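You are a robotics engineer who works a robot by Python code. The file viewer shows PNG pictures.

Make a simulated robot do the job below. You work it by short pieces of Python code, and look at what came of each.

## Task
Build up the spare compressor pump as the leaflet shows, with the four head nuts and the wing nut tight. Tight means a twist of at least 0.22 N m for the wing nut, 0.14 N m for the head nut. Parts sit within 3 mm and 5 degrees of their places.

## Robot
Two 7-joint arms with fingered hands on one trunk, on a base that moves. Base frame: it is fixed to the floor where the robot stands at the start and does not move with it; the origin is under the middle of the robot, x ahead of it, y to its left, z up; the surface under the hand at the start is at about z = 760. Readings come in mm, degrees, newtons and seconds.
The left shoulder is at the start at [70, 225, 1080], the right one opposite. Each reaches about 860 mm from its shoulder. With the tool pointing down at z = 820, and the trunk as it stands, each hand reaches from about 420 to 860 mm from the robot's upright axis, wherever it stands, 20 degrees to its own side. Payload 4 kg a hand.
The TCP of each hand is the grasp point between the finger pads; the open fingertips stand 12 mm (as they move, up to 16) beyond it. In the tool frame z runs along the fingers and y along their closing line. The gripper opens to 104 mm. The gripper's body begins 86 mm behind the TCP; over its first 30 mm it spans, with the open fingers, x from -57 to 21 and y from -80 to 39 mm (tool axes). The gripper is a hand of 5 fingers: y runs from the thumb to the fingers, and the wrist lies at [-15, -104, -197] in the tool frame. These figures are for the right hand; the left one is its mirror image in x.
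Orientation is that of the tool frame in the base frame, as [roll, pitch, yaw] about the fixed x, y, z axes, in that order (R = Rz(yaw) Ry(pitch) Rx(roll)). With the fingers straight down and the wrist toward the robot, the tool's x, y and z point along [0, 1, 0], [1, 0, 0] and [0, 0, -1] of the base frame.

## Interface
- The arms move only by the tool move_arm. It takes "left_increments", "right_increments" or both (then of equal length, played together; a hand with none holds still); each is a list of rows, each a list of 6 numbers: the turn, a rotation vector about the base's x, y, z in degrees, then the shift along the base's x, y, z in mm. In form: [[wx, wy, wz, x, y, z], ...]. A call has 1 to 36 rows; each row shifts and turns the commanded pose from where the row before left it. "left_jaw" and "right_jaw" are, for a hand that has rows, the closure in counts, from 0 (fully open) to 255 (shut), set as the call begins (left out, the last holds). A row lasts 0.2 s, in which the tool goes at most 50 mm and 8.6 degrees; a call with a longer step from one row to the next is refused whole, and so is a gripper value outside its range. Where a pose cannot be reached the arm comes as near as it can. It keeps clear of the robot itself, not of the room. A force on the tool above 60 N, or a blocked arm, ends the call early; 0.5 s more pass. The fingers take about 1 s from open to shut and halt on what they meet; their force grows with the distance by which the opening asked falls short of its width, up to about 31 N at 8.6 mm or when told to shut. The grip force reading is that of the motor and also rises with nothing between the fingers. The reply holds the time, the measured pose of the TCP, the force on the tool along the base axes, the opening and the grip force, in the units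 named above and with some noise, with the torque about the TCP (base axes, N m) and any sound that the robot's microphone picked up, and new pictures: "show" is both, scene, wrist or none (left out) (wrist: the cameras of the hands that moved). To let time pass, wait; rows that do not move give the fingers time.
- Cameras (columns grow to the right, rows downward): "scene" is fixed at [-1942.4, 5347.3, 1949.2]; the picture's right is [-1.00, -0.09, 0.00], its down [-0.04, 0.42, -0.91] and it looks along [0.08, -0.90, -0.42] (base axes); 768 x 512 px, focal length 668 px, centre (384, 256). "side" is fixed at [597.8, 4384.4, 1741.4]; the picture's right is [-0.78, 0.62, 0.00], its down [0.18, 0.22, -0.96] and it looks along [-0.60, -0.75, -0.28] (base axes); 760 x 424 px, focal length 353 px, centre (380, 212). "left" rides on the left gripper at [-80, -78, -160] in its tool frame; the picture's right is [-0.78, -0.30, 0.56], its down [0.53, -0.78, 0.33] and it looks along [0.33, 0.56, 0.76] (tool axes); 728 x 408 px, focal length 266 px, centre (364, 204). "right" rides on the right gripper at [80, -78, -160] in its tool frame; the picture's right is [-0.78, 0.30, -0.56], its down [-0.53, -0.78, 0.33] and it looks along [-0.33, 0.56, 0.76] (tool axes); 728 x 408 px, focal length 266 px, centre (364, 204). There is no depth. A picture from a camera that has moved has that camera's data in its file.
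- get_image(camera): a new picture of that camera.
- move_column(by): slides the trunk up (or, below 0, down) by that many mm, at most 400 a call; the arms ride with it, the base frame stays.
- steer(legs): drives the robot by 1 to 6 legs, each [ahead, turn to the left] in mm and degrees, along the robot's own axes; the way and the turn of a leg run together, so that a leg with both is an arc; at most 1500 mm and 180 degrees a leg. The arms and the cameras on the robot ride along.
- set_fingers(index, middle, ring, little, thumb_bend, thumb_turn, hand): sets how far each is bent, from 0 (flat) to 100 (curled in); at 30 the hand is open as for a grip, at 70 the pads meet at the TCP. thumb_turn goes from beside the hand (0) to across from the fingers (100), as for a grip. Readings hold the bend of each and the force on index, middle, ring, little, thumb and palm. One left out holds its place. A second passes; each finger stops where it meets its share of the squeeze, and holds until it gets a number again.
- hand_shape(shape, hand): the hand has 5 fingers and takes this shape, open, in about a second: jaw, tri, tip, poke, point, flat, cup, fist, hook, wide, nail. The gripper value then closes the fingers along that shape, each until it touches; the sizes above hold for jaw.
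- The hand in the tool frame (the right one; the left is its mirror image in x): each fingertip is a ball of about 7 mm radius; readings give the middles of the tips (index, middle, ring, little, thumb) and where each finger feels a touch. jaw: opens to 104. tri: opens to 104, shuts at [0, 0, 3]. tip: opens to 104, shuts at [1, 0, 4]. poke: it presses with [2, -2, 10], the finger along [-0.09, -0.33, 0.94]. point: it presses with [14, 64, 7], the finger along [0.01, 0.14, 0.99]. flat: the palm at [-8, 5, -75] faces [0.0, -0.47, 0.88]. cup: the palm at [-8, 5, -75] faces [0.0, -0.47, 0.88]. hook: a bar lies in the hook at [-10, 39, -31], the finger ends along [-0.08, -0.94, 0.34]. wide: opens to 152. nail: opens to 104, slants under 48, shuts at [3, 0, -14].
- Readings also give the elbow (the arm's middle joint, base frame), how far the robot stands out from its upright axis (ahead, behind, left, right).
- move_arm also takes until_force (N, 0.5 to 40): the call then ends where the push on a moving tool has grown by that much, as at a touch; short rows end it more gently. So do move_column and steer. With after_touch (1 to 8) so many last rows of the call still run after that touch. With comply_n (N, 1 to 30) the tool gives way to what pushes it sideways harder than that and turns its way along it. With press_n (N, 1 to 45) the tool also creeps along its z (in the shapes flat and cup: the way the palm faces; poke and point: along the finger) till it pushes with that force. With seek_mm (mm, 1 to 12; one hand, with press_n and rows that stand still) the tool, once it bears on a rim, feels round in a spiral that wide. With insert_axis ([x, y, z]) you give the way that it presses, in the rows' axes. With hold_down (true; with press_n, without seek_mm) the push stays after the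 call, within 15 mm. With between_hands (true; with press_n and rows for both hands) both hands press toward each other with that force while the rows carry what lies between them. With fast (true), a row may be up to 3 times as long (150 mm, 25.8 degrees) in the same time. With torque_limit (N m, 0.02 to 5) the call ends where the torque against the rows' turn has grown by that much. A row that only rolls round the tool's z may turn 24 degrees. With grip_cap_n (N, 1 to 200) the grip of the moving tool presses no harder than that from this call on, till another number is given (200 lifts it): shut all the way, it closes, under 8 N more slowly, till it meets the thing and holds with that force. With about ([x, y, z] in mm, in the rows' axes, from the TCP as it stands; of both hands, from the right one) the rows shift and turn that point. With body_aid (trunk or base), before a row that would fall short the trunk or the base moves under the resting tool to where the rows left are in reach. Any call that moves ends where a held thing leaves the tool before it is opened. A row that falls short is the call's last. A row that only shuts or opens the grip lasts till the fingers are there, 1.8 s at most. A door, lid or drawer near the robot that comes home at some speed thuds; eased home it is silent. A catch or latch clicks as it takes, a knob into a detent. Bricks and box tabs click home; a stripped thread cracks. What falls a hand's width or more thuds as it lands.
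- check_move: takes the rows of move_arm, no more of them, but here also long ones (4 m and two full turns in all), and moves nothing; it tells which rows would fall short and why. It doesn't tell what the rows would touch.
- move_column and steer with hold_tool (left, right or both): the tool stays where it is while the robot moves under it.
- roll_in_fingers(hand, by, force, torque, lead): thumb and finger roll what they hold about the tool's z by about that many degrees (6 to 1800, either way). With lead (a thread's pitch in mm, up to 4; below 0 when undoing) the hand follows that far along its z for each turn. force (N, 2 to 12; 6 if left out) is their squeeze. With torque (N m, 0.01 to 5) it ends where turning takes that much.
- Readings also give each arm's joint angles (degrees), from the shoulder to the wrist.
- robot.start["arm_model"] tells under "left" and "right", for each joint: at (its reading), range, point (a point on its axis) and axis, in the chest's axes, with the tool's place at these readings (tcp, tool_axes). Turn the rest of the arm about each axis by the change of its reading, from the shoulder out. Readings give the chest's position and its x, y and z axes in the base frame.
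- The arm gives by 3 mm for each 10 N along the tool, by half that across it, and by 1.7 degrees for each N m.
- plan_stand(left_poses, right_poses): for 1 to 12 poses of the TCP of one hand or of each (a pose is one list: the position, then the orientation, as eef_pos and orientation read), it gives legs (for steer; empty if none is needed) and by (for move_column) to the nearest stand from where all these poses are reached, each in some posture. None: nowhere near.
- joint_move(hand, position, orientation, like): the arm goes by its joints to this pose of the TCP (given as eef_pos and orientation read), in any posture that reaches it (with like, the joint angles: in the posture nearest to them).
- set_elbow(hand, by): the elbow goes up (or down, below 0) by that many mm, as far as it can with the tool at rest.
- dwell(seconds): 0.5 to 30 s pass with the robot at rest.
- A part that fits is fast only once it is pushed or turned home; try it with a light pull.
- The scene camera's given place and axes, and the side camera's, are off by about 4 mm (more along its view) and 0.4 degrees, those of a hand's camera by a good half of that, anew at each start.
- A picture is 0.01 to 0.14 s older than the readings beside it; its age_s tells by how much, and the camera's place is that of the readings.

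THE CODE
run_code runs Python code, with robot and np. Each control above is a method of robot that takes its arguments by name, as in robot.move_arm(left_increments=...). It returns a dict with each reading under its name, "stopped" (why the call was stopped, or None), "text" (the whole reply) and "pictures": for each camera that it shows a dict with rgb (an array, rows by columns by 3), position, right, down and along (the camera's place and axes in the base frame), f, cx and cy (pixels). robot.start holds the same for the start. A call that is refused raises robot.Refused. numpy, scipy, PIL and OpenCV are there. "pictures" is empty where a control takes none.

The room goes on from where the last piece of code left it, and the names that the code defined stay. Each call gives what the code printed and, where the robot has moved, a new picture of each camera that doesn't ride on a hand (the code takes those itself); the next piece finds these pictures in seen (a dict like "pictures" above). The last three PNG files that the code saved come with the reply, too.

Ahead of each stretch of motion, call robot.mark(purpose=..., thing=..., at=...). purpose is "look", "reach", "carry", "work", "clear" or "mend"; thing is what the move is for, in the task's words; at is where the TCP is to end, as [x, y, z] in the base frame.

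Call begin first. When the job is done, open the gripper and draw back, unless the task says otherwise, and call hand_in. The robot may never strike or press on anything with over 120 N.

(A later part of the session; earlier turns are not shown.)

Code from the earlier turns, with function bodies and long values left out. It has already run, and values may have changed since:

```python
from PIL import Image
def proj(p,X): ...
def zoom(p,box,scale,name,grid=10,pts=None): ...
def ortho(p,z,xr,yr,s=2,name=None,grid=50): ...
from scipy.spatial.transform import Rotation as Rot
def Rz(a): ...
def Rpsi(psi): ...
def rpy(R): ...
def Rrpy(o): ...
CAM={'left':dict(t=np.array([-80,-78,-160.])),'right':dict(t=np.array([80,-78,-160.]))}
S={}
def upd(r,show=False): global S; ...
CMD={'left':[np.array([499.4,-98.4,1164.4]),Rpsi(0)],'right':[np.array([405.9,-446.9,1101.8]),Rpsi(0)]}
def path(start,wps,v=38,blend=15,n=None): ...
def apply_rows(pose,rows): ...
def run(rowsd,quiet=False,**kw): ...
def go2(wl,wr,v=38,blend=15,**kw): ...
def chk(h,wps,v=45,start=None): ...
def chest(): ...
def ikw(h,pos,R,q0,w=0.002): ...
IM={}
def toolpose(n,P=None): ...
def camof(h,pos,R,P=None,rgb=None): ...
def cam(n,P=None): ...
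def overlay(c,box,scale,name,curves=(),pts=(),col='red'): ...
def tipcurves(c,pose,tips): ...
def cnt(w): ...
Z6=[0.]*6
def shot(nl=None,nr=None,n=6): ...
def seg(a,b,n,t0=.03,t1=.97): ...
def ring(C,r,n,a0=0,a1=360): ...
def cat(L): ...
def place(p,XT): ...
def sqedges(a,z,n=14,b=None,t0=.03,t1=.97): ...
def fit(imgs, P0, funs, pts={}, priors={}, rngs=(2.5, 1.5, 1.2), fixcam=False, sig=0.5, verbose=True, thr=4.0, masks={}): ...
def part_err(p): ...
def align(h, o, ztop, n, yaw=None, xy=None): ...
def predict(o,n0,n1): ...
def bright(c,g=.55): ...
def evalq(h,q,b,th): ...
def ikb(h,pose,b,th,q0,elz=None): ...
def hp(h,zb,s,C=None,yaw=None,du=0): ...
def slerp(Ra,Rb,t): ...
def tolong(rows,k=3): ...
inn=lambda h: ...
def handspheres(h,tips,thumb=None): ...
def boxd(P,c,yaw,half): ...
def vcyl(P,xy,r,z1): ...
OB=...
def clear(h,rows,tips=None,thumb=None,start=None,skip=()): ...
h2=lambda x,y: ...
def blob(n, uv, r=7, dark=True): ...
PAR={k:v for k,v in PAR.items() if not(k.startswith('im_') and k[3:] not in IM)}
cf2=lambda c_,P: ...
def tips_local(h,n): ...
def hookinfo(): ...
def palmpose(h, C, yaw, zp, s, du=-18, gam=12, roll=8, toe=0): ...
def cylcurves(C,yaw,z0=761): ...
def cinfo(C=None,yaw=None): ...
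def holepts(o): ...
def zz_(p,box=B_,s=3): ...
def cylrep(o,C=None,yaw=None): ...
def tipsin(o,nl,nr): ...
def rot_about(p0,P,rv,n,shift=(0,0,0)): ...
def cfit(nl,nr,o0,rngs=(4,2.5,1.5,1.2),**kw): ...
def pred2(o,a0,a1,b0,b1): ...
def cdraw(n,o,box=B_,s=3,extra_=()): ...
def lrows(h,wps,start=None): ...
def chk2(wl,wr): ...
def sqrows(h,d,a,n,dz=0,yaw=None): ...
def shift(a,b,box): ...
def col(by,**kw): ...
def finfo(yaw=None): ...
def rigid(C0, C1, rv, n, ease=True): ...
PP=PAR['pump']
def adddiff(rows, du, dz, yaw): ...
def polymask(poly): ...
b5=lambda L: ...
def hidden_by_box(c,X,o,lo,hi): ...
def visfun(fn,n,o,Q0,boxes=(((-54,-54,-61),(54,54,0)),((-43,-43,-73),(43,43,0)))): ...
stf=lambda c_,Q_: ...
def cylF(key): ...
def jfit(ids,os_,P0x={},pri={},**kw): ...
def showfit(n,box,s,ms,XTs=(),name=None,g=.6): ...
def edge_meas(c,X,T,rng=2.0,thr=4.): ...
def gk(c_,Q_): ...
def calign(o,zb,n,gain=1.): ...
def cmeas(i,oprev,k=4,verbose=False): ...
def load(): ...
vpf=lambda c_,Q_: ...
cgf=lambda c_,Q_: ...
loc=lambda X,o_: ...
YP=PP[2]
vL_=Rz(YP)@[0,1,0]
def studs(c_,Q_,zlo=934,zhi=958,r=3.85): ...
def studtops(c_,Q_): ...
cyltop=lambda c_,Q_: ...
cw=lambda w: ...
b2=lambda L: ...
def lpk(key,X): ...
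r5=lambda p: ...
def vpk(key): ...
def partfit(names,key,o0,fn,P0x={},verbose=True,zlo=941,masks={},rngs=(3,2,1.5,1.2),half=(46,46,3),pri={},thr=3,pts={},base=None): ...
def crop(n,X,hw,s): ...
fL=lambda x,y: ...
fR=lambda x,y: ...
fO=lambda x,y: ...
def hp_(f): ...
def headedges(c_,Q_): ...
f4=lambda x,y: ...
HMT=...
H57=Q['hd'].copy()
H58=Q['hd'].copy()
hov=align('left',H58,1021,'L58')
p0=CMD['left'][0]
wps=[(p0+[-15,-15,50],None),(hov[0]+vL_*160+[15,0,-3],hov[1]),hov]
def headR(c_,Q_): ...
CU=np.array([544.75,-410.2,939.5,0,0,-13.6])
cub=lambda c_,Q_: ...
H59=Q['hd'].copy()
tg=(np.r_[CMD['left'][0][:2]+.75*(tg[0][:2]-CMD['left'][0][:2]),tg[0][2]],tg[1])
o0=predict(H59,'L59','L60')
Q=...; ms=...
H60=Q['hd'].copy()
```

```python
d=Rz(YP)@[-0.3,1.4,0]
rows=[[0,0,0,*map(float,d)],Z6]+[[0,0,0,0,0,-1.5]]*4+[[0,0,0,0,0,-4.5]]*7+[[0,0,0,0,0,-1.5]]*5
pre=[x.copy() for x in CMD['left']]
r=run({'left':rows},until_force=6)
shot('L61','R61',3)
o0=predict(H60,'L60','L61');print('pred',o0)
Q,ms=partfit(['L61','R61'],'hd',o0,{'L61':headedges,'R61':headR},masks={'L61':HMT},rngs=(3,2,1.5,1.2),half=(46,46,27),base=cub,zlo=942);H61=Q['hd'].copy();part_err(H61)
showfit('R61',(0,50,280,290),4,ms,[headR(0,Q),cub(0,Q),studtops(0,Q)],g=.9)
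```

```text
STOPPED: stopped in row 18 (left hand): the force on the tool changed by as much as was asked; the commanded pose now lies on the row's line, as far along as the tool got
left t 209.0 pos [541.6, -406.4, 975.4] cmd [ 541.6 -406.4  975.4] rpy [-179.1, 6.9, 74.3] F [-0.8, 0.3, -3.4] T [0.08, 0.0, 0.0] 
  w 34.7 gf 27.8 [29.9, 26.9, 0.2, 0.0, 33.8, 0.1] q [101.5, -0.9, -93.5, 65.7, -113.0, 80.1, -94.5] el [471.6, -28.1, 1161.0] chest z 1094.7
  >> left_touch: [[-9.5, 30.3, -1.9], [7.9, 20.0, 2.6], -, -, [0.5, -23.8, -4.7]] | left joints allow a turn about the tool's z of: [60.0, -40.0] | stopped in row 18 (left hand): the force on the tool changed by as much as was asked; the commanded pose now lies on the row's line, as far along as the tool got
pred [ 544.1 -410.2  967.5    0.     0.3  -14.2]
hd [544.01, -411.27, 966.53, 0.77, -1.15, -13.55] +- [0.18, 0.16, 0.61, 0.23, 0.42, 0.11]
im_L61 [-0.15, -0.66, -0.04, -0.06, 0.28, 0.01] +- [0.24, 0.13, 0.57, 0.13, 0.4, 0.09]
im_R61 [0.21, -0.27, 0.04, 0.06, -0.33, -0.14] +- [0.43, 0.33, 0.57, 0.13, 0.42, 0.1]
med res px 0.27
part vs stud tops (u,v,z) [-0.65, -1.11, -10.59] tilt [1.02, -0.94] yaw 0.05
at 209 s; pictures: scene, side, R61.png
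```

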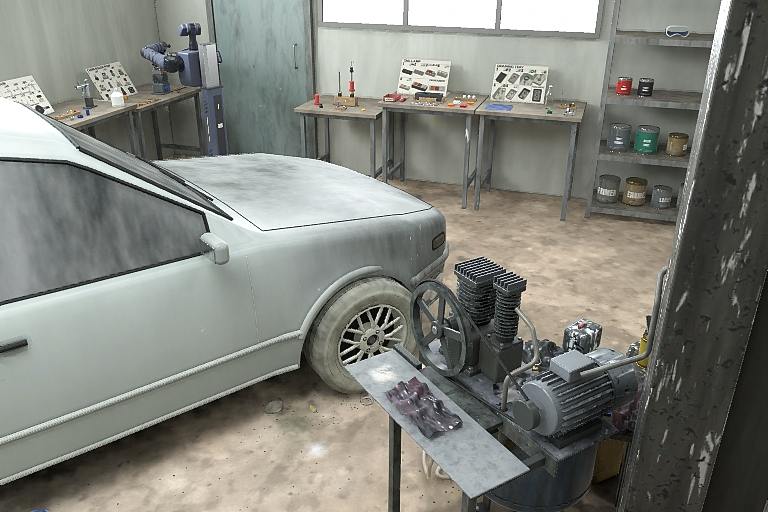

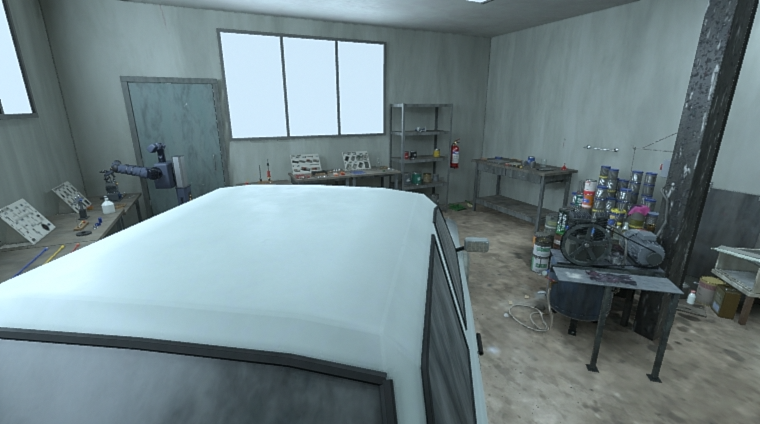

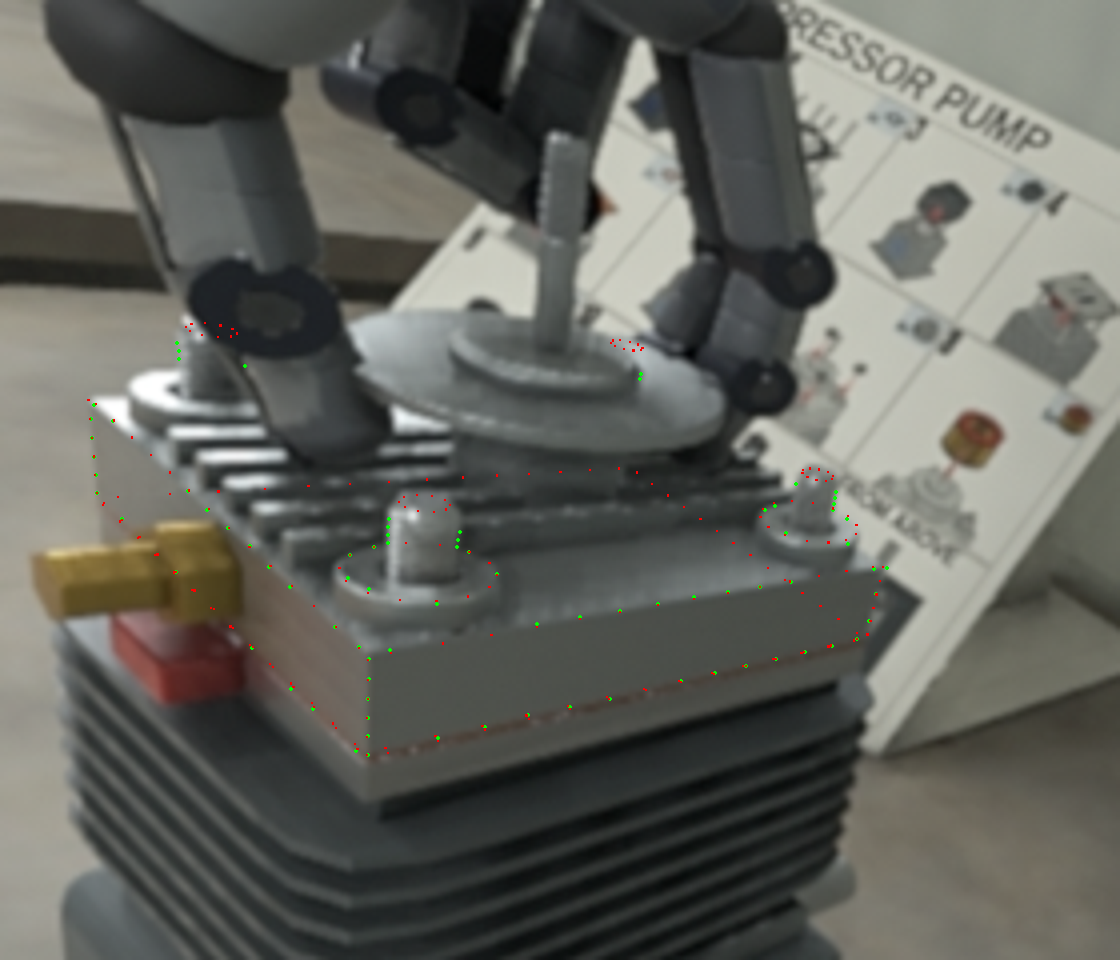

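```python
ch,A_=chest();hd=S['robot x, y, heading'][2];b=ch.copy();RP=Rz(YP);PC3=np.array([PP[0],PP[1],0])
P3=lambda u,v,z:PC3+RP@[u,v,z]
rng=np.random.default_rng(0);res=[]
qL=np.array(S['left_joint angles']);tipsL=[[-8.8,58,2.4],[7.9,60,4],[25,-5,-65],[37,-6,-70],[0,-60,1.4]];SxL=handspheres('left',tipsL)
R0L=CMD['left'][1]
for it in range(6000):
    Cc_=P3(rng.uniform(-20,25),rng.uniform(205,250),rng.uniform(1035,1075))
    R_=Rot.from_rotvec(rng.normal(size=3)*35,degrees=True).as_matrix()@R0L
    p_=Cc_-R_@CAM['left']['t'];c=camof('left',p_,R_,None,None);T_=P3(0,0,980)
    if (T_-c['position'])@c['along']<=0: continue
    uv=proj(c,T_)
    if not(470<uv[0]<600 and 70<uv[1]<330): continue
    X=(SxL[:,:3]@R_.T+p_-PC3)@RP
    if (X[:,1]-SxL[:,3]).min()<150 or (X[:,2]-SxL[:,3]).min()<830: continue
    ang=np.degrees(np.linalg.norm(Rot.from_matrix(R_@R0L.T).as_rotvec()));res.append((ang,p_,R_,uv,Cc_))
res.sort(key=lambda x:x[0]);print(len(res))
good=[]
for ang,p_,R_,uv,Cc_ in res[:25]:
    q,e,m=ikb('left',(p_,R_),b,hd,qL)
    if e<.5 and m>12: good.append((ang,p_,R_,uv,Cc_,q,m));print(round(ang),np.round((p_-PC3)@RP),np.round(rpy(R_)),np.round(uv),np.round((Cc_-PC3)@RP),np.round(q),round(m))
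qR=np.array(S['right_joint angles'])
for nm,pos in(('nut1',[468,-529,772]),('nut4',[450,-645,772]),('wing',[440,-690,775]),('NR',P3(-33,-33,975)),('FL',P3(33,33,975)),('cover',[645,-584,775]),('top',P3(0,0,1035))):
    out=[];q0_=qR
    for psi in (-90,-70,-50,-30,0,30,60,90,120):
        q,e,m=ikb('right',(np.array(pos,float),Rpsi(psi)),b,hd,qR+[0,0,0,0,0,0,psi]);out.append(f"{psi}:{'%d'%m if e<.5 else 'X'}")
    print(nm,out)
```

```text
0
nut1 ['-90:12', '-70:13', '-50:40', '-30:50', '0:60', '30:52', '60:34', '90:X', '120:X']
nut4 ['-90:17', '-70:40', '-50:49', '-30:58', '0:57', '30:29', '60:X', '90:X', '120:X']
wing ['-90:19', '-70:44', '-50:53', '-30:61', '0:45', '30:X', '60:X', '90:X', '120:X']
NR ['-90:X', '-70:25', '-50:31', '-30:38', '0:46', '30:43', '60:30', '90:10', '120:X']
FL ['-90:0', '-70:2', '-50:32', '-30:39', '0:46', '30:43', '60:28', '90:X', '120:X']
cover ['-90:X', '-70:X', '-50:X', '-30:X', '0:X', '30:X', '60:X', '90:X', '120:X']
top ['-90:X', '-70:24', '-50:30', '-30:37', '0:44', '30:40', '60:25', '90:X', '120:X']
at 209 s; pictures: none, as the robot has not moved
```

```python
res=[]
for it in range(20000):
    Cc_=P3(rng.uniform(-20,30),rng.uniform(200,240),rng.uniform(1035,1075))
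    R_=Rot.from_rotvec(rng.normal(size=3)*45,degrees=True).as_matrix()@R0L
    p_=Cc_-R_@CAM['left']['t'];c=camof('left',p_,R_,None,None);T_=P3(0,0,980)
    if (T_-c['position'])@c['along']<=0: continue
    uv=proj(c,T_)
    if not(540<uv[0]<650 and 80<uv[1]<330): continue
    X=(SxL[:,:3]@R_.T+p_-PC3)@RP
    if (np.linalg.norm(X[:,:2],axis=1)-SxL[:,3]).min()<135 or (X[:,2]-SxL[:,3]).min()<830: continue
    ang=np.degrees(np.linalg.norm(Rot.from_matrix(R_@R0L.T).as_rotvec()));res.append((ang,p_,R_,uv,Cc_))
res.sort(key=lambda x:x[0]);print(len(res))
good=[]
for ang,p_,R_,uv,Cc_ in res[:40]:
    q,e,m=ikb('left',(p_,R_),b,hd,qL)
    if e<.5 and m>10: good.append((ang,p_,R_,uv,Cc_,q,m));print(len(good)-1,round(ang),np.round((p_-PC3)@RP),np.round(rpy(R_)),np.round(uv),np.round((Cc_-PC3)@RP),'wrist',np.round((p_+R_@[15,-104,-197]-PC3)@RP),np.round(q),round(m))
print(ikb('right',(np.array([645,-584,775.]),Rpsi(-20)),b,hd,qR),ikw('right',[645,-584,775.],Rpsi(-20),qR))
```

```text
148
0 36 [ 31. 149. 880.] [-169.   38.   64.] [638.  91.] [  -5.  202. 1064.] wrist [  -3.  303. 1037.] [  79.   38.  -84.   86.  -98.   44. -119.] 53
1 38 [ 67. 138. 897.] [173.  36.  48.] [617. 110.] [  -8.  204. 1064.] wrist [  11.  304. 1036.] [  83.   37.  -89.   83.  -99.   31. -130.] 42
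2 38 [ 85. 143. 899.] [169.  33.  45.] [647. 101.] [  -2.  208. 1061.] wrist [  21.  307. 1035.] [  84.   37.  -90.   80.  -98.   29. -134.] 38
3 38 [ 51. 148. 890.] [-166.   40.   63.] [641. 127.] [  26.  204. 1075.] wrist [  33.  305. 1046.] [  77.   35.  -77.   77.  -90.   49. -132.] 40
4 38 [ 57. 144. 898.] [-178.   41.   58.] [623. 139.] [   3.  213. 1072.] wrist [  10.  312. 1038.] [  80.   39.  -84.   84.  -97.   37. -124.] 48
5 40 [ 64. 138. 889.] [178.  35.  45.] [609.  82.] [   5.  202. 1063.] wrist [  33.  301. 1039.] [  77.   34.  -78.   76.  -91.   42. -146.] 26
6 40 [ 23. 151. 889.] [-165.   42.   67.] [606. 112.] [  -1.  214. 1072.] wrist [   0.  314. 1040.] [  77.   40.  -80.   87.  -94.   45. -121.] 51
7 40 [ 29. 141. 885.] [-171.   45.   66.] [610. 126.] [ -12.  212. 1063.] wrist [ -14.  310. 1025.] [  78.   40.  -84.   90. -102.   37. -112.] 54
8 41 [ 96. 127. 925.] [160.  35.  45.] [639. 175.] [  -8.  200. 1073.] wrist [   9.  298. 1039.] [  84.   37.  -90.   83. -116.   24. -115.] 48
9 41 [ 94. 140. 906.] [159.  27.  39.] [638.  85.] [ -17.  208. 1051.] wrist [  12.  306. 1029.] [  87.   37.  -98.   82. -111.   20. -126.] 46
10 41 [ 64. 137. 882.] [177.  42.  51.] [632. 114.] [   5.  215. 1050.] wrist [  21.  312. 1013.] [  76.   37.  -81.   80.  -93.   33. -136.] 36
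11 42 [ 72. 138. 887.] [168.  37.  42.] [618.  91.] [  -8.  216. 1047.] wrist [  17.  313. 1014.] [  79.   38.  -87.   81.  -95.   27. -139.] 33
12 42 [ 34. 148. 889.] [-167.   47.   75.] [632. 166.] [  -4.  221. 1066.] wrist [ -19.  317. 1026.] [  77.   42.  -84.   91. -107.   37. -101.] 53
13 43 [  8. 144. 885.] [-158.   45.   88.] [635. 163.] [ -17.  210. 1066.] wrist [ -46.  304. 1030.] [  77.   42.  -84.   97. -114.   43.  -85.] 47
14 43 [ 36. 150. 884.] [-162.   47.   77.] [645. 165.] [  10.  223. 1063.] wrist [  -5.  320. 1023.] [  76.   41.  -82.   88.  -99.   39. -109.] 56
15 43 [ 94. 133. 906.] [169.  35.  39.] [625. 120.] [  18.  211. 1068.] wrist [  50.  307. 1039.] [  74.   32.  -72.   71.  -90.   39. -156.] 16
16 43 [ 72. 157. 895.] [177.  39.  43.] [609.  95.] [  19.  233. 1067.] wrist [  49.  329. 1036.] [  70.   35.  -65.   74.  -89.   48. -155.] 17
17 43 [ 53. 146. 887.] [-170.   48.   68.] [639. 166.] [  15.  227. 1060.] wrist [  10.  323. 1016.] [  75.   40.  -81.   84.  -95.   35. -120.] 52
18 44 [ 71. 156. 898.] [179.  37.  41.] [600.  87.] [  21.  228. 1072.] wrist [  55.  324. 1044.] [  70.   33.  -64.   72.  -88.   52. -158.] 14
19 44 [ 32. 157. 899.] [-170.   48.   66.] [595. 146.] [  -3.  238. 1072.] wrist [  -5.  334. 1029.] [  75.   43.  -80.   89.  -95.   37. -119.] 53
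20 44 [ 78. 139. 904.] [175.  46.  52.] [623. 171.] [  17.  226. 1068.] wrist [  28.  321. 1024.] [  75.   37.  -78.   79.  -92.   32. -135.] 37
21 44 [ 65. 139. 892.] [-180.   43.   49.] [609. 126.] [  21.  220. 1064.] wrist [  41.  316. 1026.] [  70.   34.  -68.   75.  -89.   44. -147.] 25
22 44 [ 42. 151. 898.] [-173.   49.   65.] [604. 158.] [   0.  235. 1069.] wrist [  -2.  330. 1024.] [  76.   42.  -81.   88.  -97.   34. -118.] 54
23 44 [ 78. 121. 897.] [177.  40.  44.] [607. 132.] [  28.  201. 1068.] wrist [  57.  296. 1034.] [  71.   29.  -66.   68.  -89.   47. -155.] 17
24 44 [ 58. 150. 891.] [-175.   49.   62.] [629. 162.] [  14.  236. 1060.] wrist [  14.  331. 1014.] [  74.   40.  -79.   83.  -93.   33. -126.] 46
25 45 [ 69. 137. 908.] [176.  45.  49.] [595. 157.] [  14.  225. 1073.] wrist [  31.  320. 1030.] [  72.   36.  -72.   78.  -90.   37. -142.] 30
26 45 [ 99. 123. 910.] [154.  34.  39.] [642. 140.] [ -14.  206. 1046.] wrist [  10.  302. 1010.] [  78.   37.  -86.   82. -122.   19. -117.] 42
27 45 [ 64. 148. 904.] [-174.   49.   61.] [611. 178.] [  24.  235. 1074.] wrist [  28.  330. 1029.] [  72.   38.  -73.   80.  -90.   39. -132.] 40
28 45 [ 89. 150. 917.] [161.  37.  37.] [612. 135.] [  -3.  239. 1065.] wrist [  26.  333. 1029.] [  77.   40.  -81.   81.  -91.   25. -147.] 25
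29 47 [ 85. 145. 920.] [161.  50.  56.] [649. 237.] [ -17.  231. 1063.] wrist [ -23.  320. 1007.] [  56.   37.  -56.   92. -138.   35. -102.] 26
30 47 [ 59. 139. 901.] [-174.   51.   60.] [598. 175.] [  23.  231. 1069.] wrist [  28.  325. 1021.] [  70.   37.  -71.   79.  -89.   39. -134.] 38
31 47 [ 90. 132. 908.] [157.  37.  35.] [610. 132.] [  -8.  225. 1050.] wrist [  23.  318. 1012.] [  79.   38.  -87.   80.  -93.   18. -144.] 28
32 47 [ 71. 145. 913.] [178.  53.  66.] [621. 229.] [   5.  237. 1071.] wrist [  -6.  327. 1016.] [  75.   42.  -82.   88. -114.   27. -100.] 50
33 47 [ 99. 118. 918.] [164.  44.  41.] [621. 193.] [  21.  215. 1068.] wrist [  42.  308. 1021.] [  73.   33.  -74.   74.  -90.   29. -147.] 25
34 47 [ 80. 130. 910.] [158.  42.  40.] [600. 158.] [ -13.  226. 1053.] wrist [   8.  318. 1007.] [  83.   39.  -95.   83. -104.   13. -123.] 49
35 47 [104. 139. 931.] [153.  35.  35.] [626. 163.] [  -4.  230. 1066.] wrist [  26.  324. 1028.] [  85.   39.  -93.   80.  -95.   14. -139.] 33
36 48 [108. 124. 932.] [155.  22.  30.] [606. 108.] [ -10.  202. 1067.] wrist [  34.  296. 1053.] [  86.   34.  -90.   76.  -93.   23. -156.] 16
37 48 [ 13. 141. 895.] [-151.   48.   92.] [609. 190.] [   1.  219. 1073.] wrist [ -30.  311. 1032.] [  76.   42.  -82.   94. -105.   42.  -91.] 50
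38 48 [ 51. 146. 883.] [-166.   53.   74.] [638. 188.] [  17.  239. 1051.] wrist [   3.  330. 1000.] [  73.   41.  -81.   85.  -96.   31. -114.] 58
39 48 [ 76. 138. 908.] [176.  51.  52.] [603. 186.] [  24.  237. 1067.] wrist [  35.  328. 1016.] [  68.   36.  -68.   77.  -89.   35. -141.] 31
(array([ 77. ,   2.7, -55.8,   7.2,  60.8, -42.6,  -9.3]), np.float64(19.316650458550452), np.float64(5.197014537342498)) (array([ 77. ,   2.9, -55.9,   7.3,  60.8, -42.6,  -9.2]), np.float64(19.130001436119265), np.float64(5.324031970568343))
at 209 s; pictures: none, as the robot has not moved
```

```python
N1=np.array([468.3,-528.8,775]);L=[]
for n in IM:
    c=cam(n)
    for X in (N1,np.array([450,-645,775.])):
        uv=proj(c,X)
        if 5<uv[0]<723 and 3<uv[1]<405 and (X-c['position'])@c['along']>0 and np.linalg.norm(c['position']-X)<520: L.append((n,np.round(uv).tolist(),round(np.linalg.norm(c['position']-X))))
print(L)
```

```text
[('R2', [290.0, 149.0], 510), ('L6', [580.0, 270.0], 387), ('L6', [697.0, 206.0], 419), ('R36', [476.0, 43.0], 493), ('R37', [482.0, 47.0], 481), ('R38', [483.0, 45.0], 477), ('R39', [484.0, 46.0], 470), ('L40', [365.0, 191.0], 481), ('R40', [497.0, 64.0], 389), ('L41', [369.0, 202.0], 459), ('R41', [502.0, 73.0], 362), ('L45', [582.0, 267.0], 390), ('L45', [698.0, 204.0], 422), ('L46', [580.0, 260.0], 375), ('L46', [700.0, 192.0], 409), ('L47', [577.0, 260.0], 375), ('L47', [695.0, 193.0], 408), ('L48', [582.0, 259.0], 348), ('L48', [714.0, 186.0], 384), ('L49', [582.0, 258.0], 347), ('L49', [713.0, 185.0], 384), ('L52', [567.0, 270.0], 388), ('L52', [677.0, 209.0], 422), ('L53', [565.0, 271.0], 378), ('L53', [674.0, 209.0], 415), ('L54', [568.0, 262.0], 352), ('L54', [686.0, 193.0], 391), ('L59', [552.0, 276.0], 434), ('L59', [640.0, 224.0],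 470), ('L60', [554.0, 275.0], 419), ('L60', [647.0, 222.0], 456), ('L61', [558.0, 267.0], 382), ('L61', [659.0, 206.0], 422)]
at 209 s; pictures: none, as the robot has not moved
```

```python
W_=Image.new('RGB',(1500,1200))
for i,n in enumerate(('L49','L54','R41')):
    ortho(bright(cam(n),.8),775,(410,490),(-730,-480),5,'t.png',grid=10);W_.paste(Image.open('t.png'),(0,400*i))
W_.crop((0,0,1250,1200)).save('a.png')
zoom(bright(cam('L49'),.8),(560,140,728,290),7,'b.png')
```

```text
at 209 s; pictures: t.png, a.png, b.png
```

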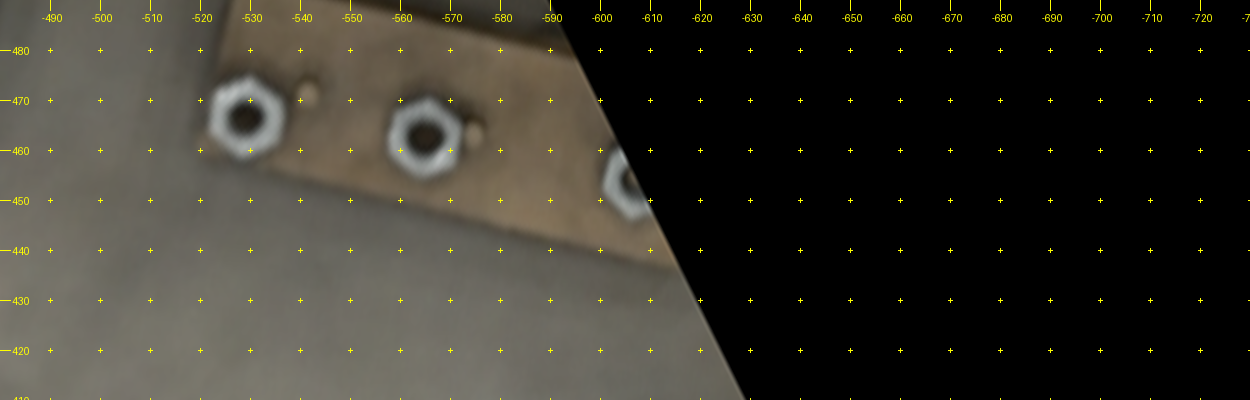

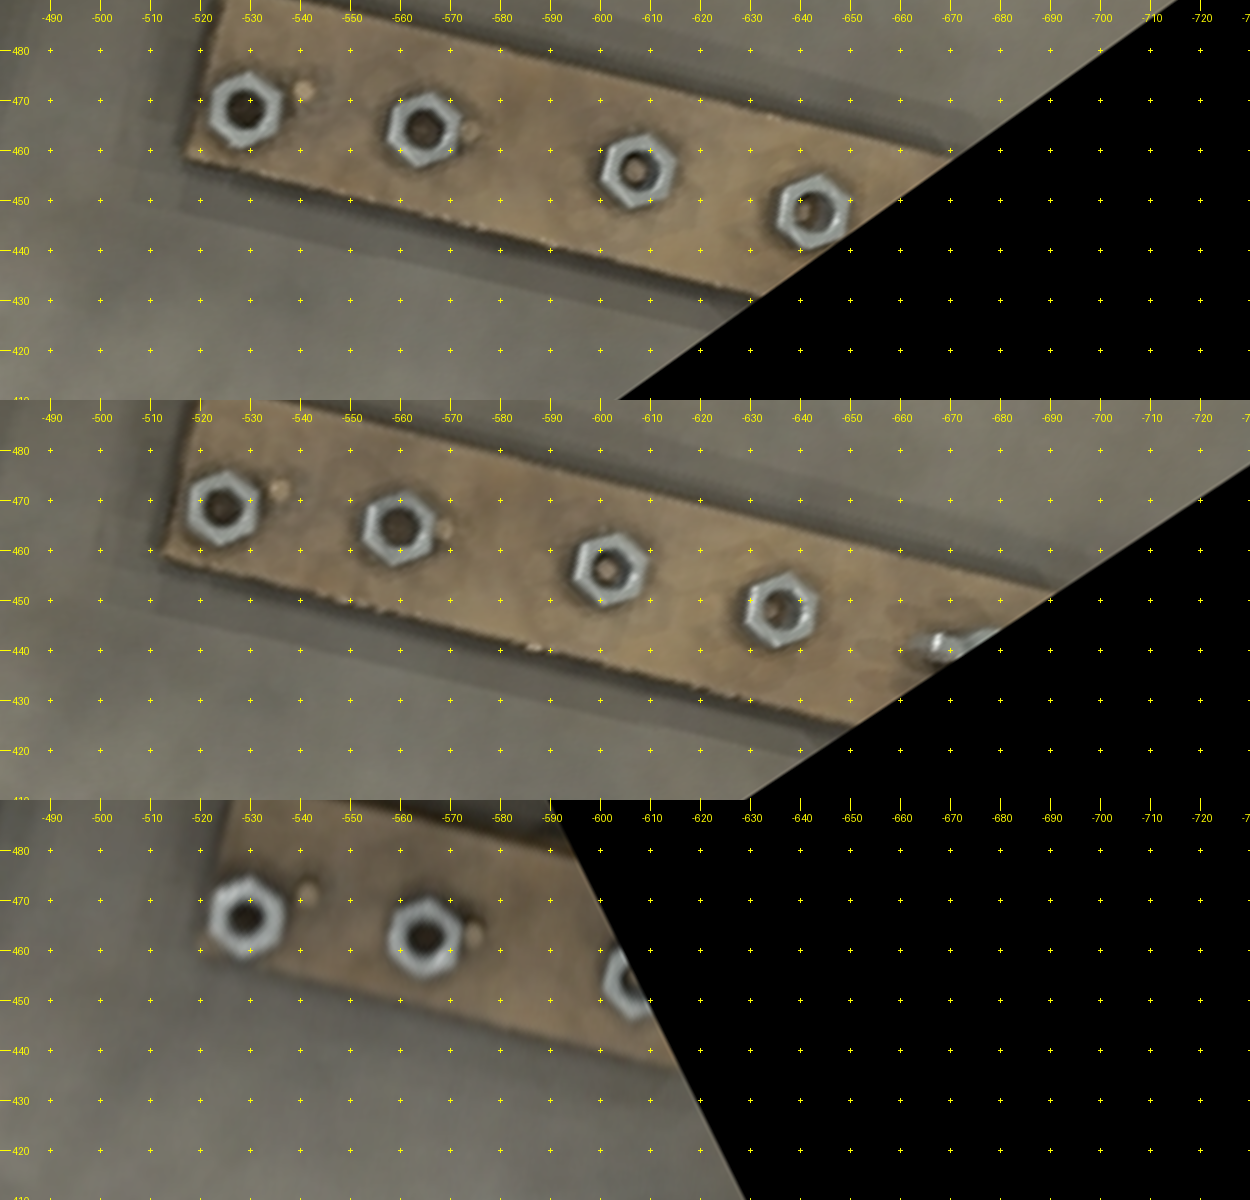

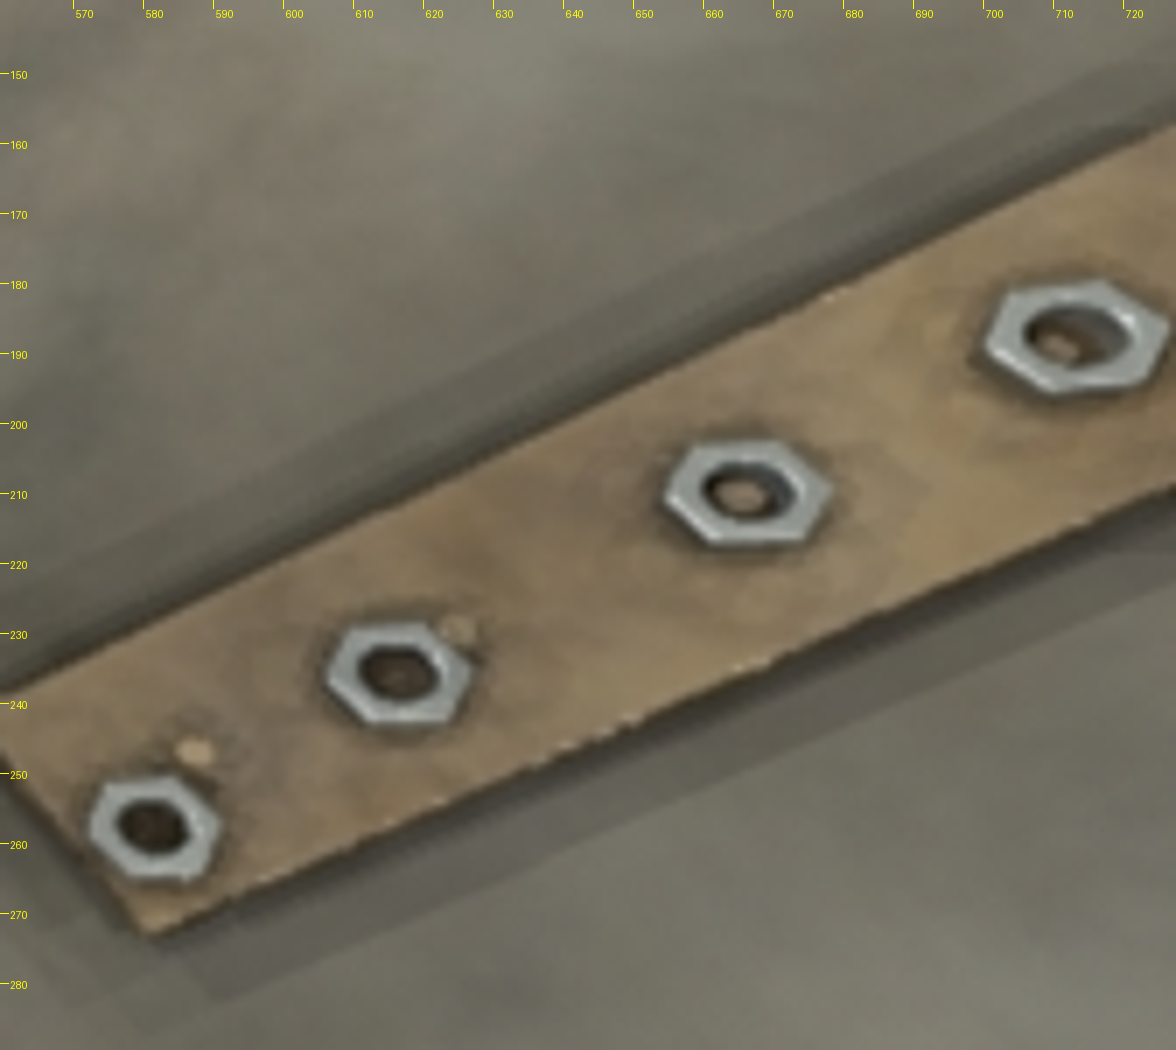

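```python
robot.mark(purpose='clear',thing='head',at=[float(x) for x in CMD['left'][0]+[0,0,40]])
run({'left':[Z6]},left_jaw=cnt(84));print(S['left_fingertips'])
upd(robot.hand_shape(shape='nail',hand='right'));print(S['right_fingertips'])
shot(None,'R62',3)
Image.fromarray(IM['R62']['rgb']).resize((1456,816),Image.BICUBIC).save('a.png')
OBL=(P3(30,158,897),Rrpy([-168,45,66]))
p0=CMD['left'][0]
wl=[(p0+[0,0,38],None),(p0+vL_*95+[0,0,30],slerp(CMD['left'][1],OBL[1],.25)),(P3(25,150,950),slerp(CMD['left'][1],OBL[1],.8)),OBL]
N1=np.array([468.0,-529.0,775]);wr=[(np.array([485,-570,930.]),slerp(CMD['right'][1],Rpsi(25),.6)),(N1+[0,0,62],Rpsi(25))]
OB['head']=lambda P:np.minimum(np.minimum(boxd(P,P3(0,0,952),YP,np.array([44,44,14])),vcyl(P,PP[:2],28,966,987) if False else 999),np.minimum(np.hypot(np.maximum(np.linalg.norm(P[:,:2]-PP[:2],axis=1)-28,0),np.maximum(np.abs(P[:,2]-984.5)-1.5,0)),np.hypot(np.maximum(np.linalg.norm(P[:,:2]-PP[:2],axis=1)-3,0),np.maximum(P[:,2]-1030,0))))
n=max(len(path(CMD['left'],wl,30,15)),len(path(CMD['right'],wr,30,15)))
for h,w in(('left',wl),('right',wr)): clear(h,path(CMD[h],w,30,15,n)[2:],start=apply_rows(CMD[h],path(CMD[h],w,30,15,n)[:2]))
chk2(wl,wr+[wr[-1]]*2)
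```

```text
left t 210.7 pos [541.5, -406.4, 976.0] cmd [ 541.6 -406.4  975.4] rpy [-179.1, 7.1, 74.3] F [0.2, 0.0, 0.2] T [-0.01, -0.01, -0.01] 
  w 82.1 gf 0.1 [0.0, 0.2, 0.0, 0.0, 0.0, 0.0] q [101.4, -0.8, -93.5, 65.9, -113.1, 79.9, -94.2] el [469.4, -31.6, 1161.5] chest z 1094.4
  >> left_mean force: [-0.07, 0.11, -0.08] | right_mean force: [0.14, -0.19, -0.01] | left joints allow a turn about the tool's z of: [60.0, -40.0]
[[-8.1, 48.7, 5.1], [8.3, 51.3, 2.7], [24.2, -7.7, -56.4], [37.0, -6.6, -62.7], [1.2, -50.0, 3.2]]
[[1.5, 59.1, 1.7], [-9.0, -3.7, -42.0], [-24.8, -6.4, -51.4], [-37.8, -9.4, -54.9], [7.4, -52.6, 3.9]]
left {'studs': (20, 1, [-8, 49, 5]), 'cyl': (60, 4, [-8, 49, 5]), 'head': (17, 0, [-8, 49, 5])}
right {'studs': (52, 9, [2, 65, -38]), 'crank': (22, 9, [2, 62, -18]), 'table': (61, 9, [7, -53, 4]), 'cyl': (30, 9, [2, 65, -38]), 'head': (59, 9, [0, 22, -80])}
every row is in reach
left fingertips at the last pose, as now bent (base frame): [[648.0, -296.0, 893.0], [655.0, -286.0, 882.0], [639.0, -213.0, 918.0], [644.0, -201.0, 916.0], [568.0, -238.0, 903.0]]
right fingertips at the last pose, as now bent (base frame): [[521.0, -503.0, 837.0], [468.0, -539.0, 882.0], [472.0, -554.0, 892.0], [476.0, -567.0, 895.0], [416.0, -544.0, 836.0]]
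at 212 s; pictures: scene, side, a.png
```

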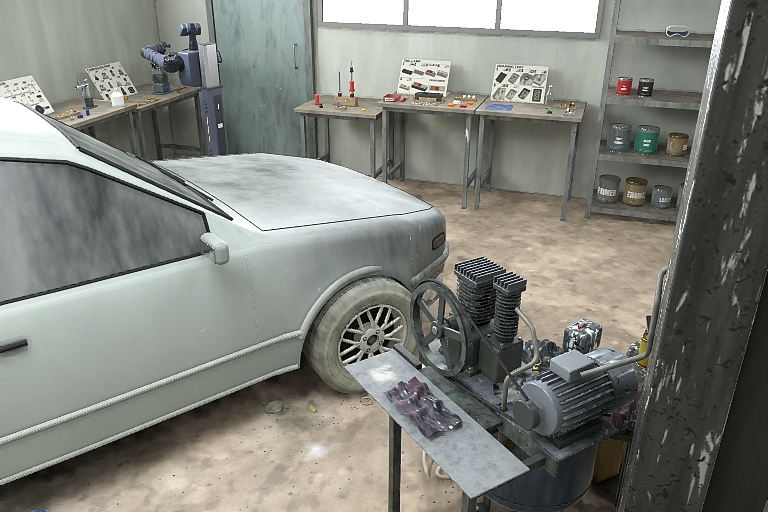

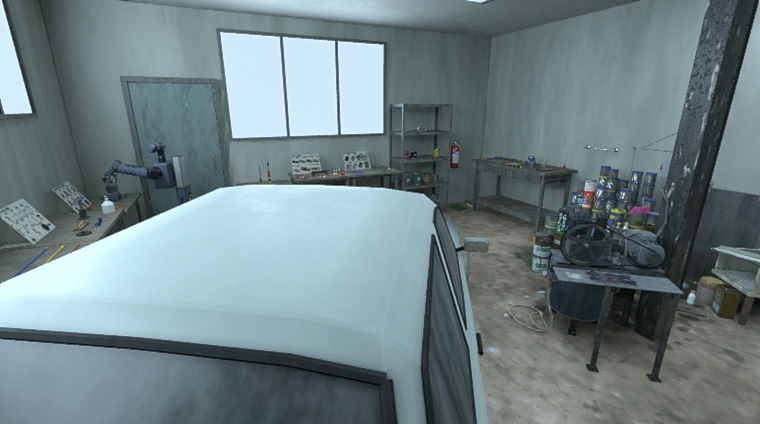

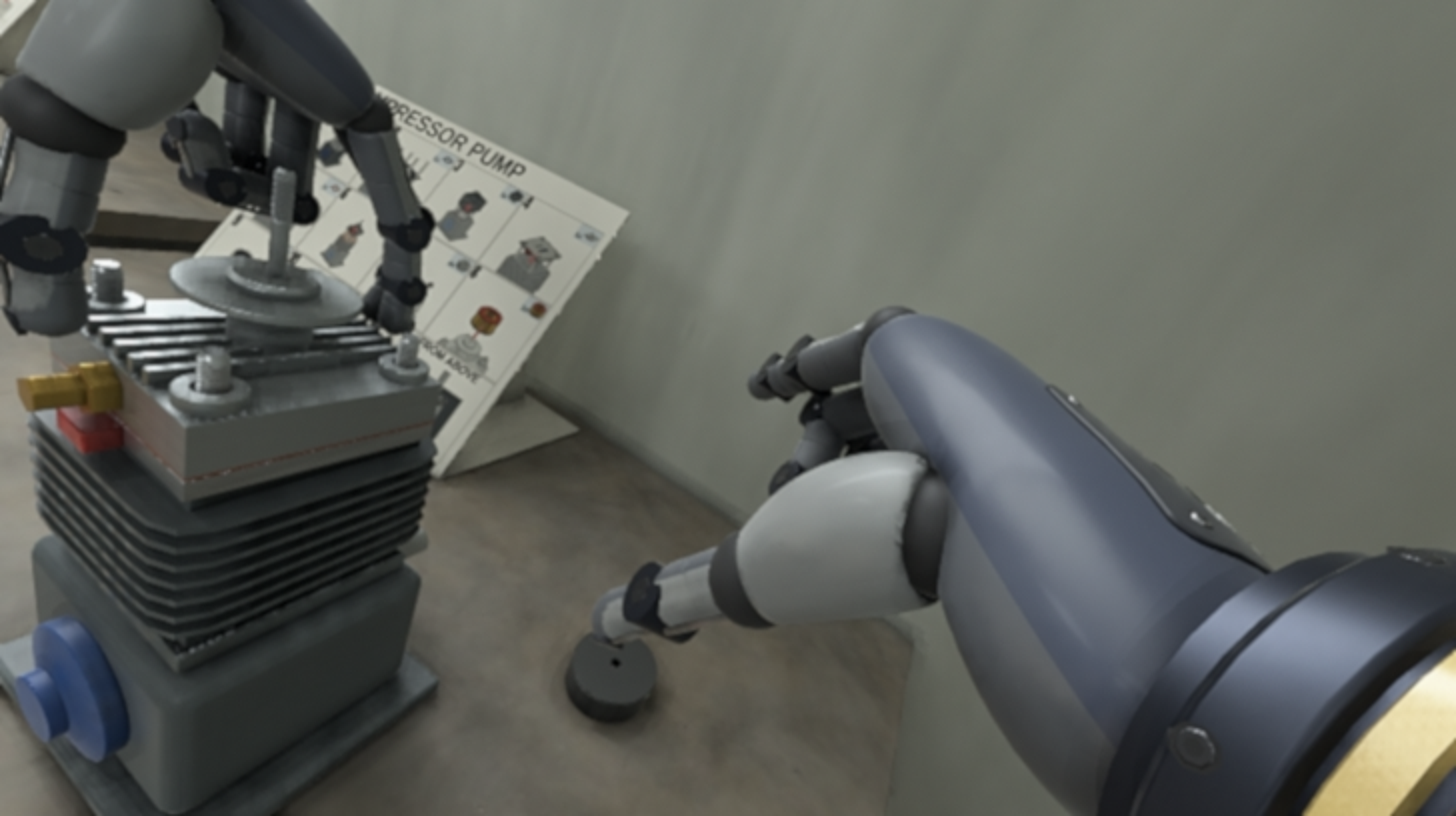

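```python
robot.mark(purpose='reach',thing='head nut',at=[468.,-529.,757.+14])
wr=[(np.array([485,-570,930.]),slerp(CMD['right'][1],Rpsi(25),.6)),(N1+[0,0,35],Rpsi(25))]
go2(wl,wr,v=32,blend=15,right_jaw=cnt(25))
print(S['right_fingertips'],S['right_bend'])
shot('L63','R63',5)
Image.fromarray(IM['L63']['rgb']).resize((1456,816),Image.BICUBIC).save('a.png')
c=cam('R63');overlay(c,(0,0,728,408),2,'b.png',[(x,'yellow') for x in tipcurves(c,toolpose('R63'),S['right_fingertips'])],pts=[N1])
zoom(c,(280,170,420,310),8,'c.png')
```

```text
left t 214.5 pos [612.4, -262.5, 896.8] cmd [ 611.2 -263.8  897. ] rpy [-168.0, 45.2, 66.0] F [0.9, 0.2, -0.5] T [-0.02, 0.01, 0.02] 
  w 82.0 gf 0.1 [0.0, 0.0, 0.0, 0.0, 0.1, 0.0] q [76.3, 42.2, -79.7, 88.1, -93.5, 40.7, -121.4] el [522.9, 205.9, 1035.6] chest z 1095.0
right t 214.5 pos [467.4, -528.7, 811.3] cmd [ 468. -529.  810.] rpy [-180.0, 0.0, 114.8] F [-0.2, -0.1, -0.4] T [-0.02, 0.02, -0.02] 
  w 25.8 gf 0.1 [0.0, 0.0, 0.0, 0.0, 0.0, 0.0] q [69.3, 44.7, -70.3, 73.0, 94.7, -58.5, -34.6] el [71.7, -544.5, 1011.5] chest z 1095.0
  >> left joints allow a turn about the tool's z of: [20.0, -120.0] | right joints allow a turn about the tool's z of: [180.0, -60.0]
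[[2.3, 18.5, -14.1], [-9.3, -3.8, -46.5], [-25.3, -6.9, -55.4], [-37.5, -8.5, -62.5], [2.6, -21.4, -15.0]] [71.0, 93.0, 95.0, 96.0, 50.0, 100.0]
at 214 s; pictures: scene, side, a.png, b.png, c.png
```

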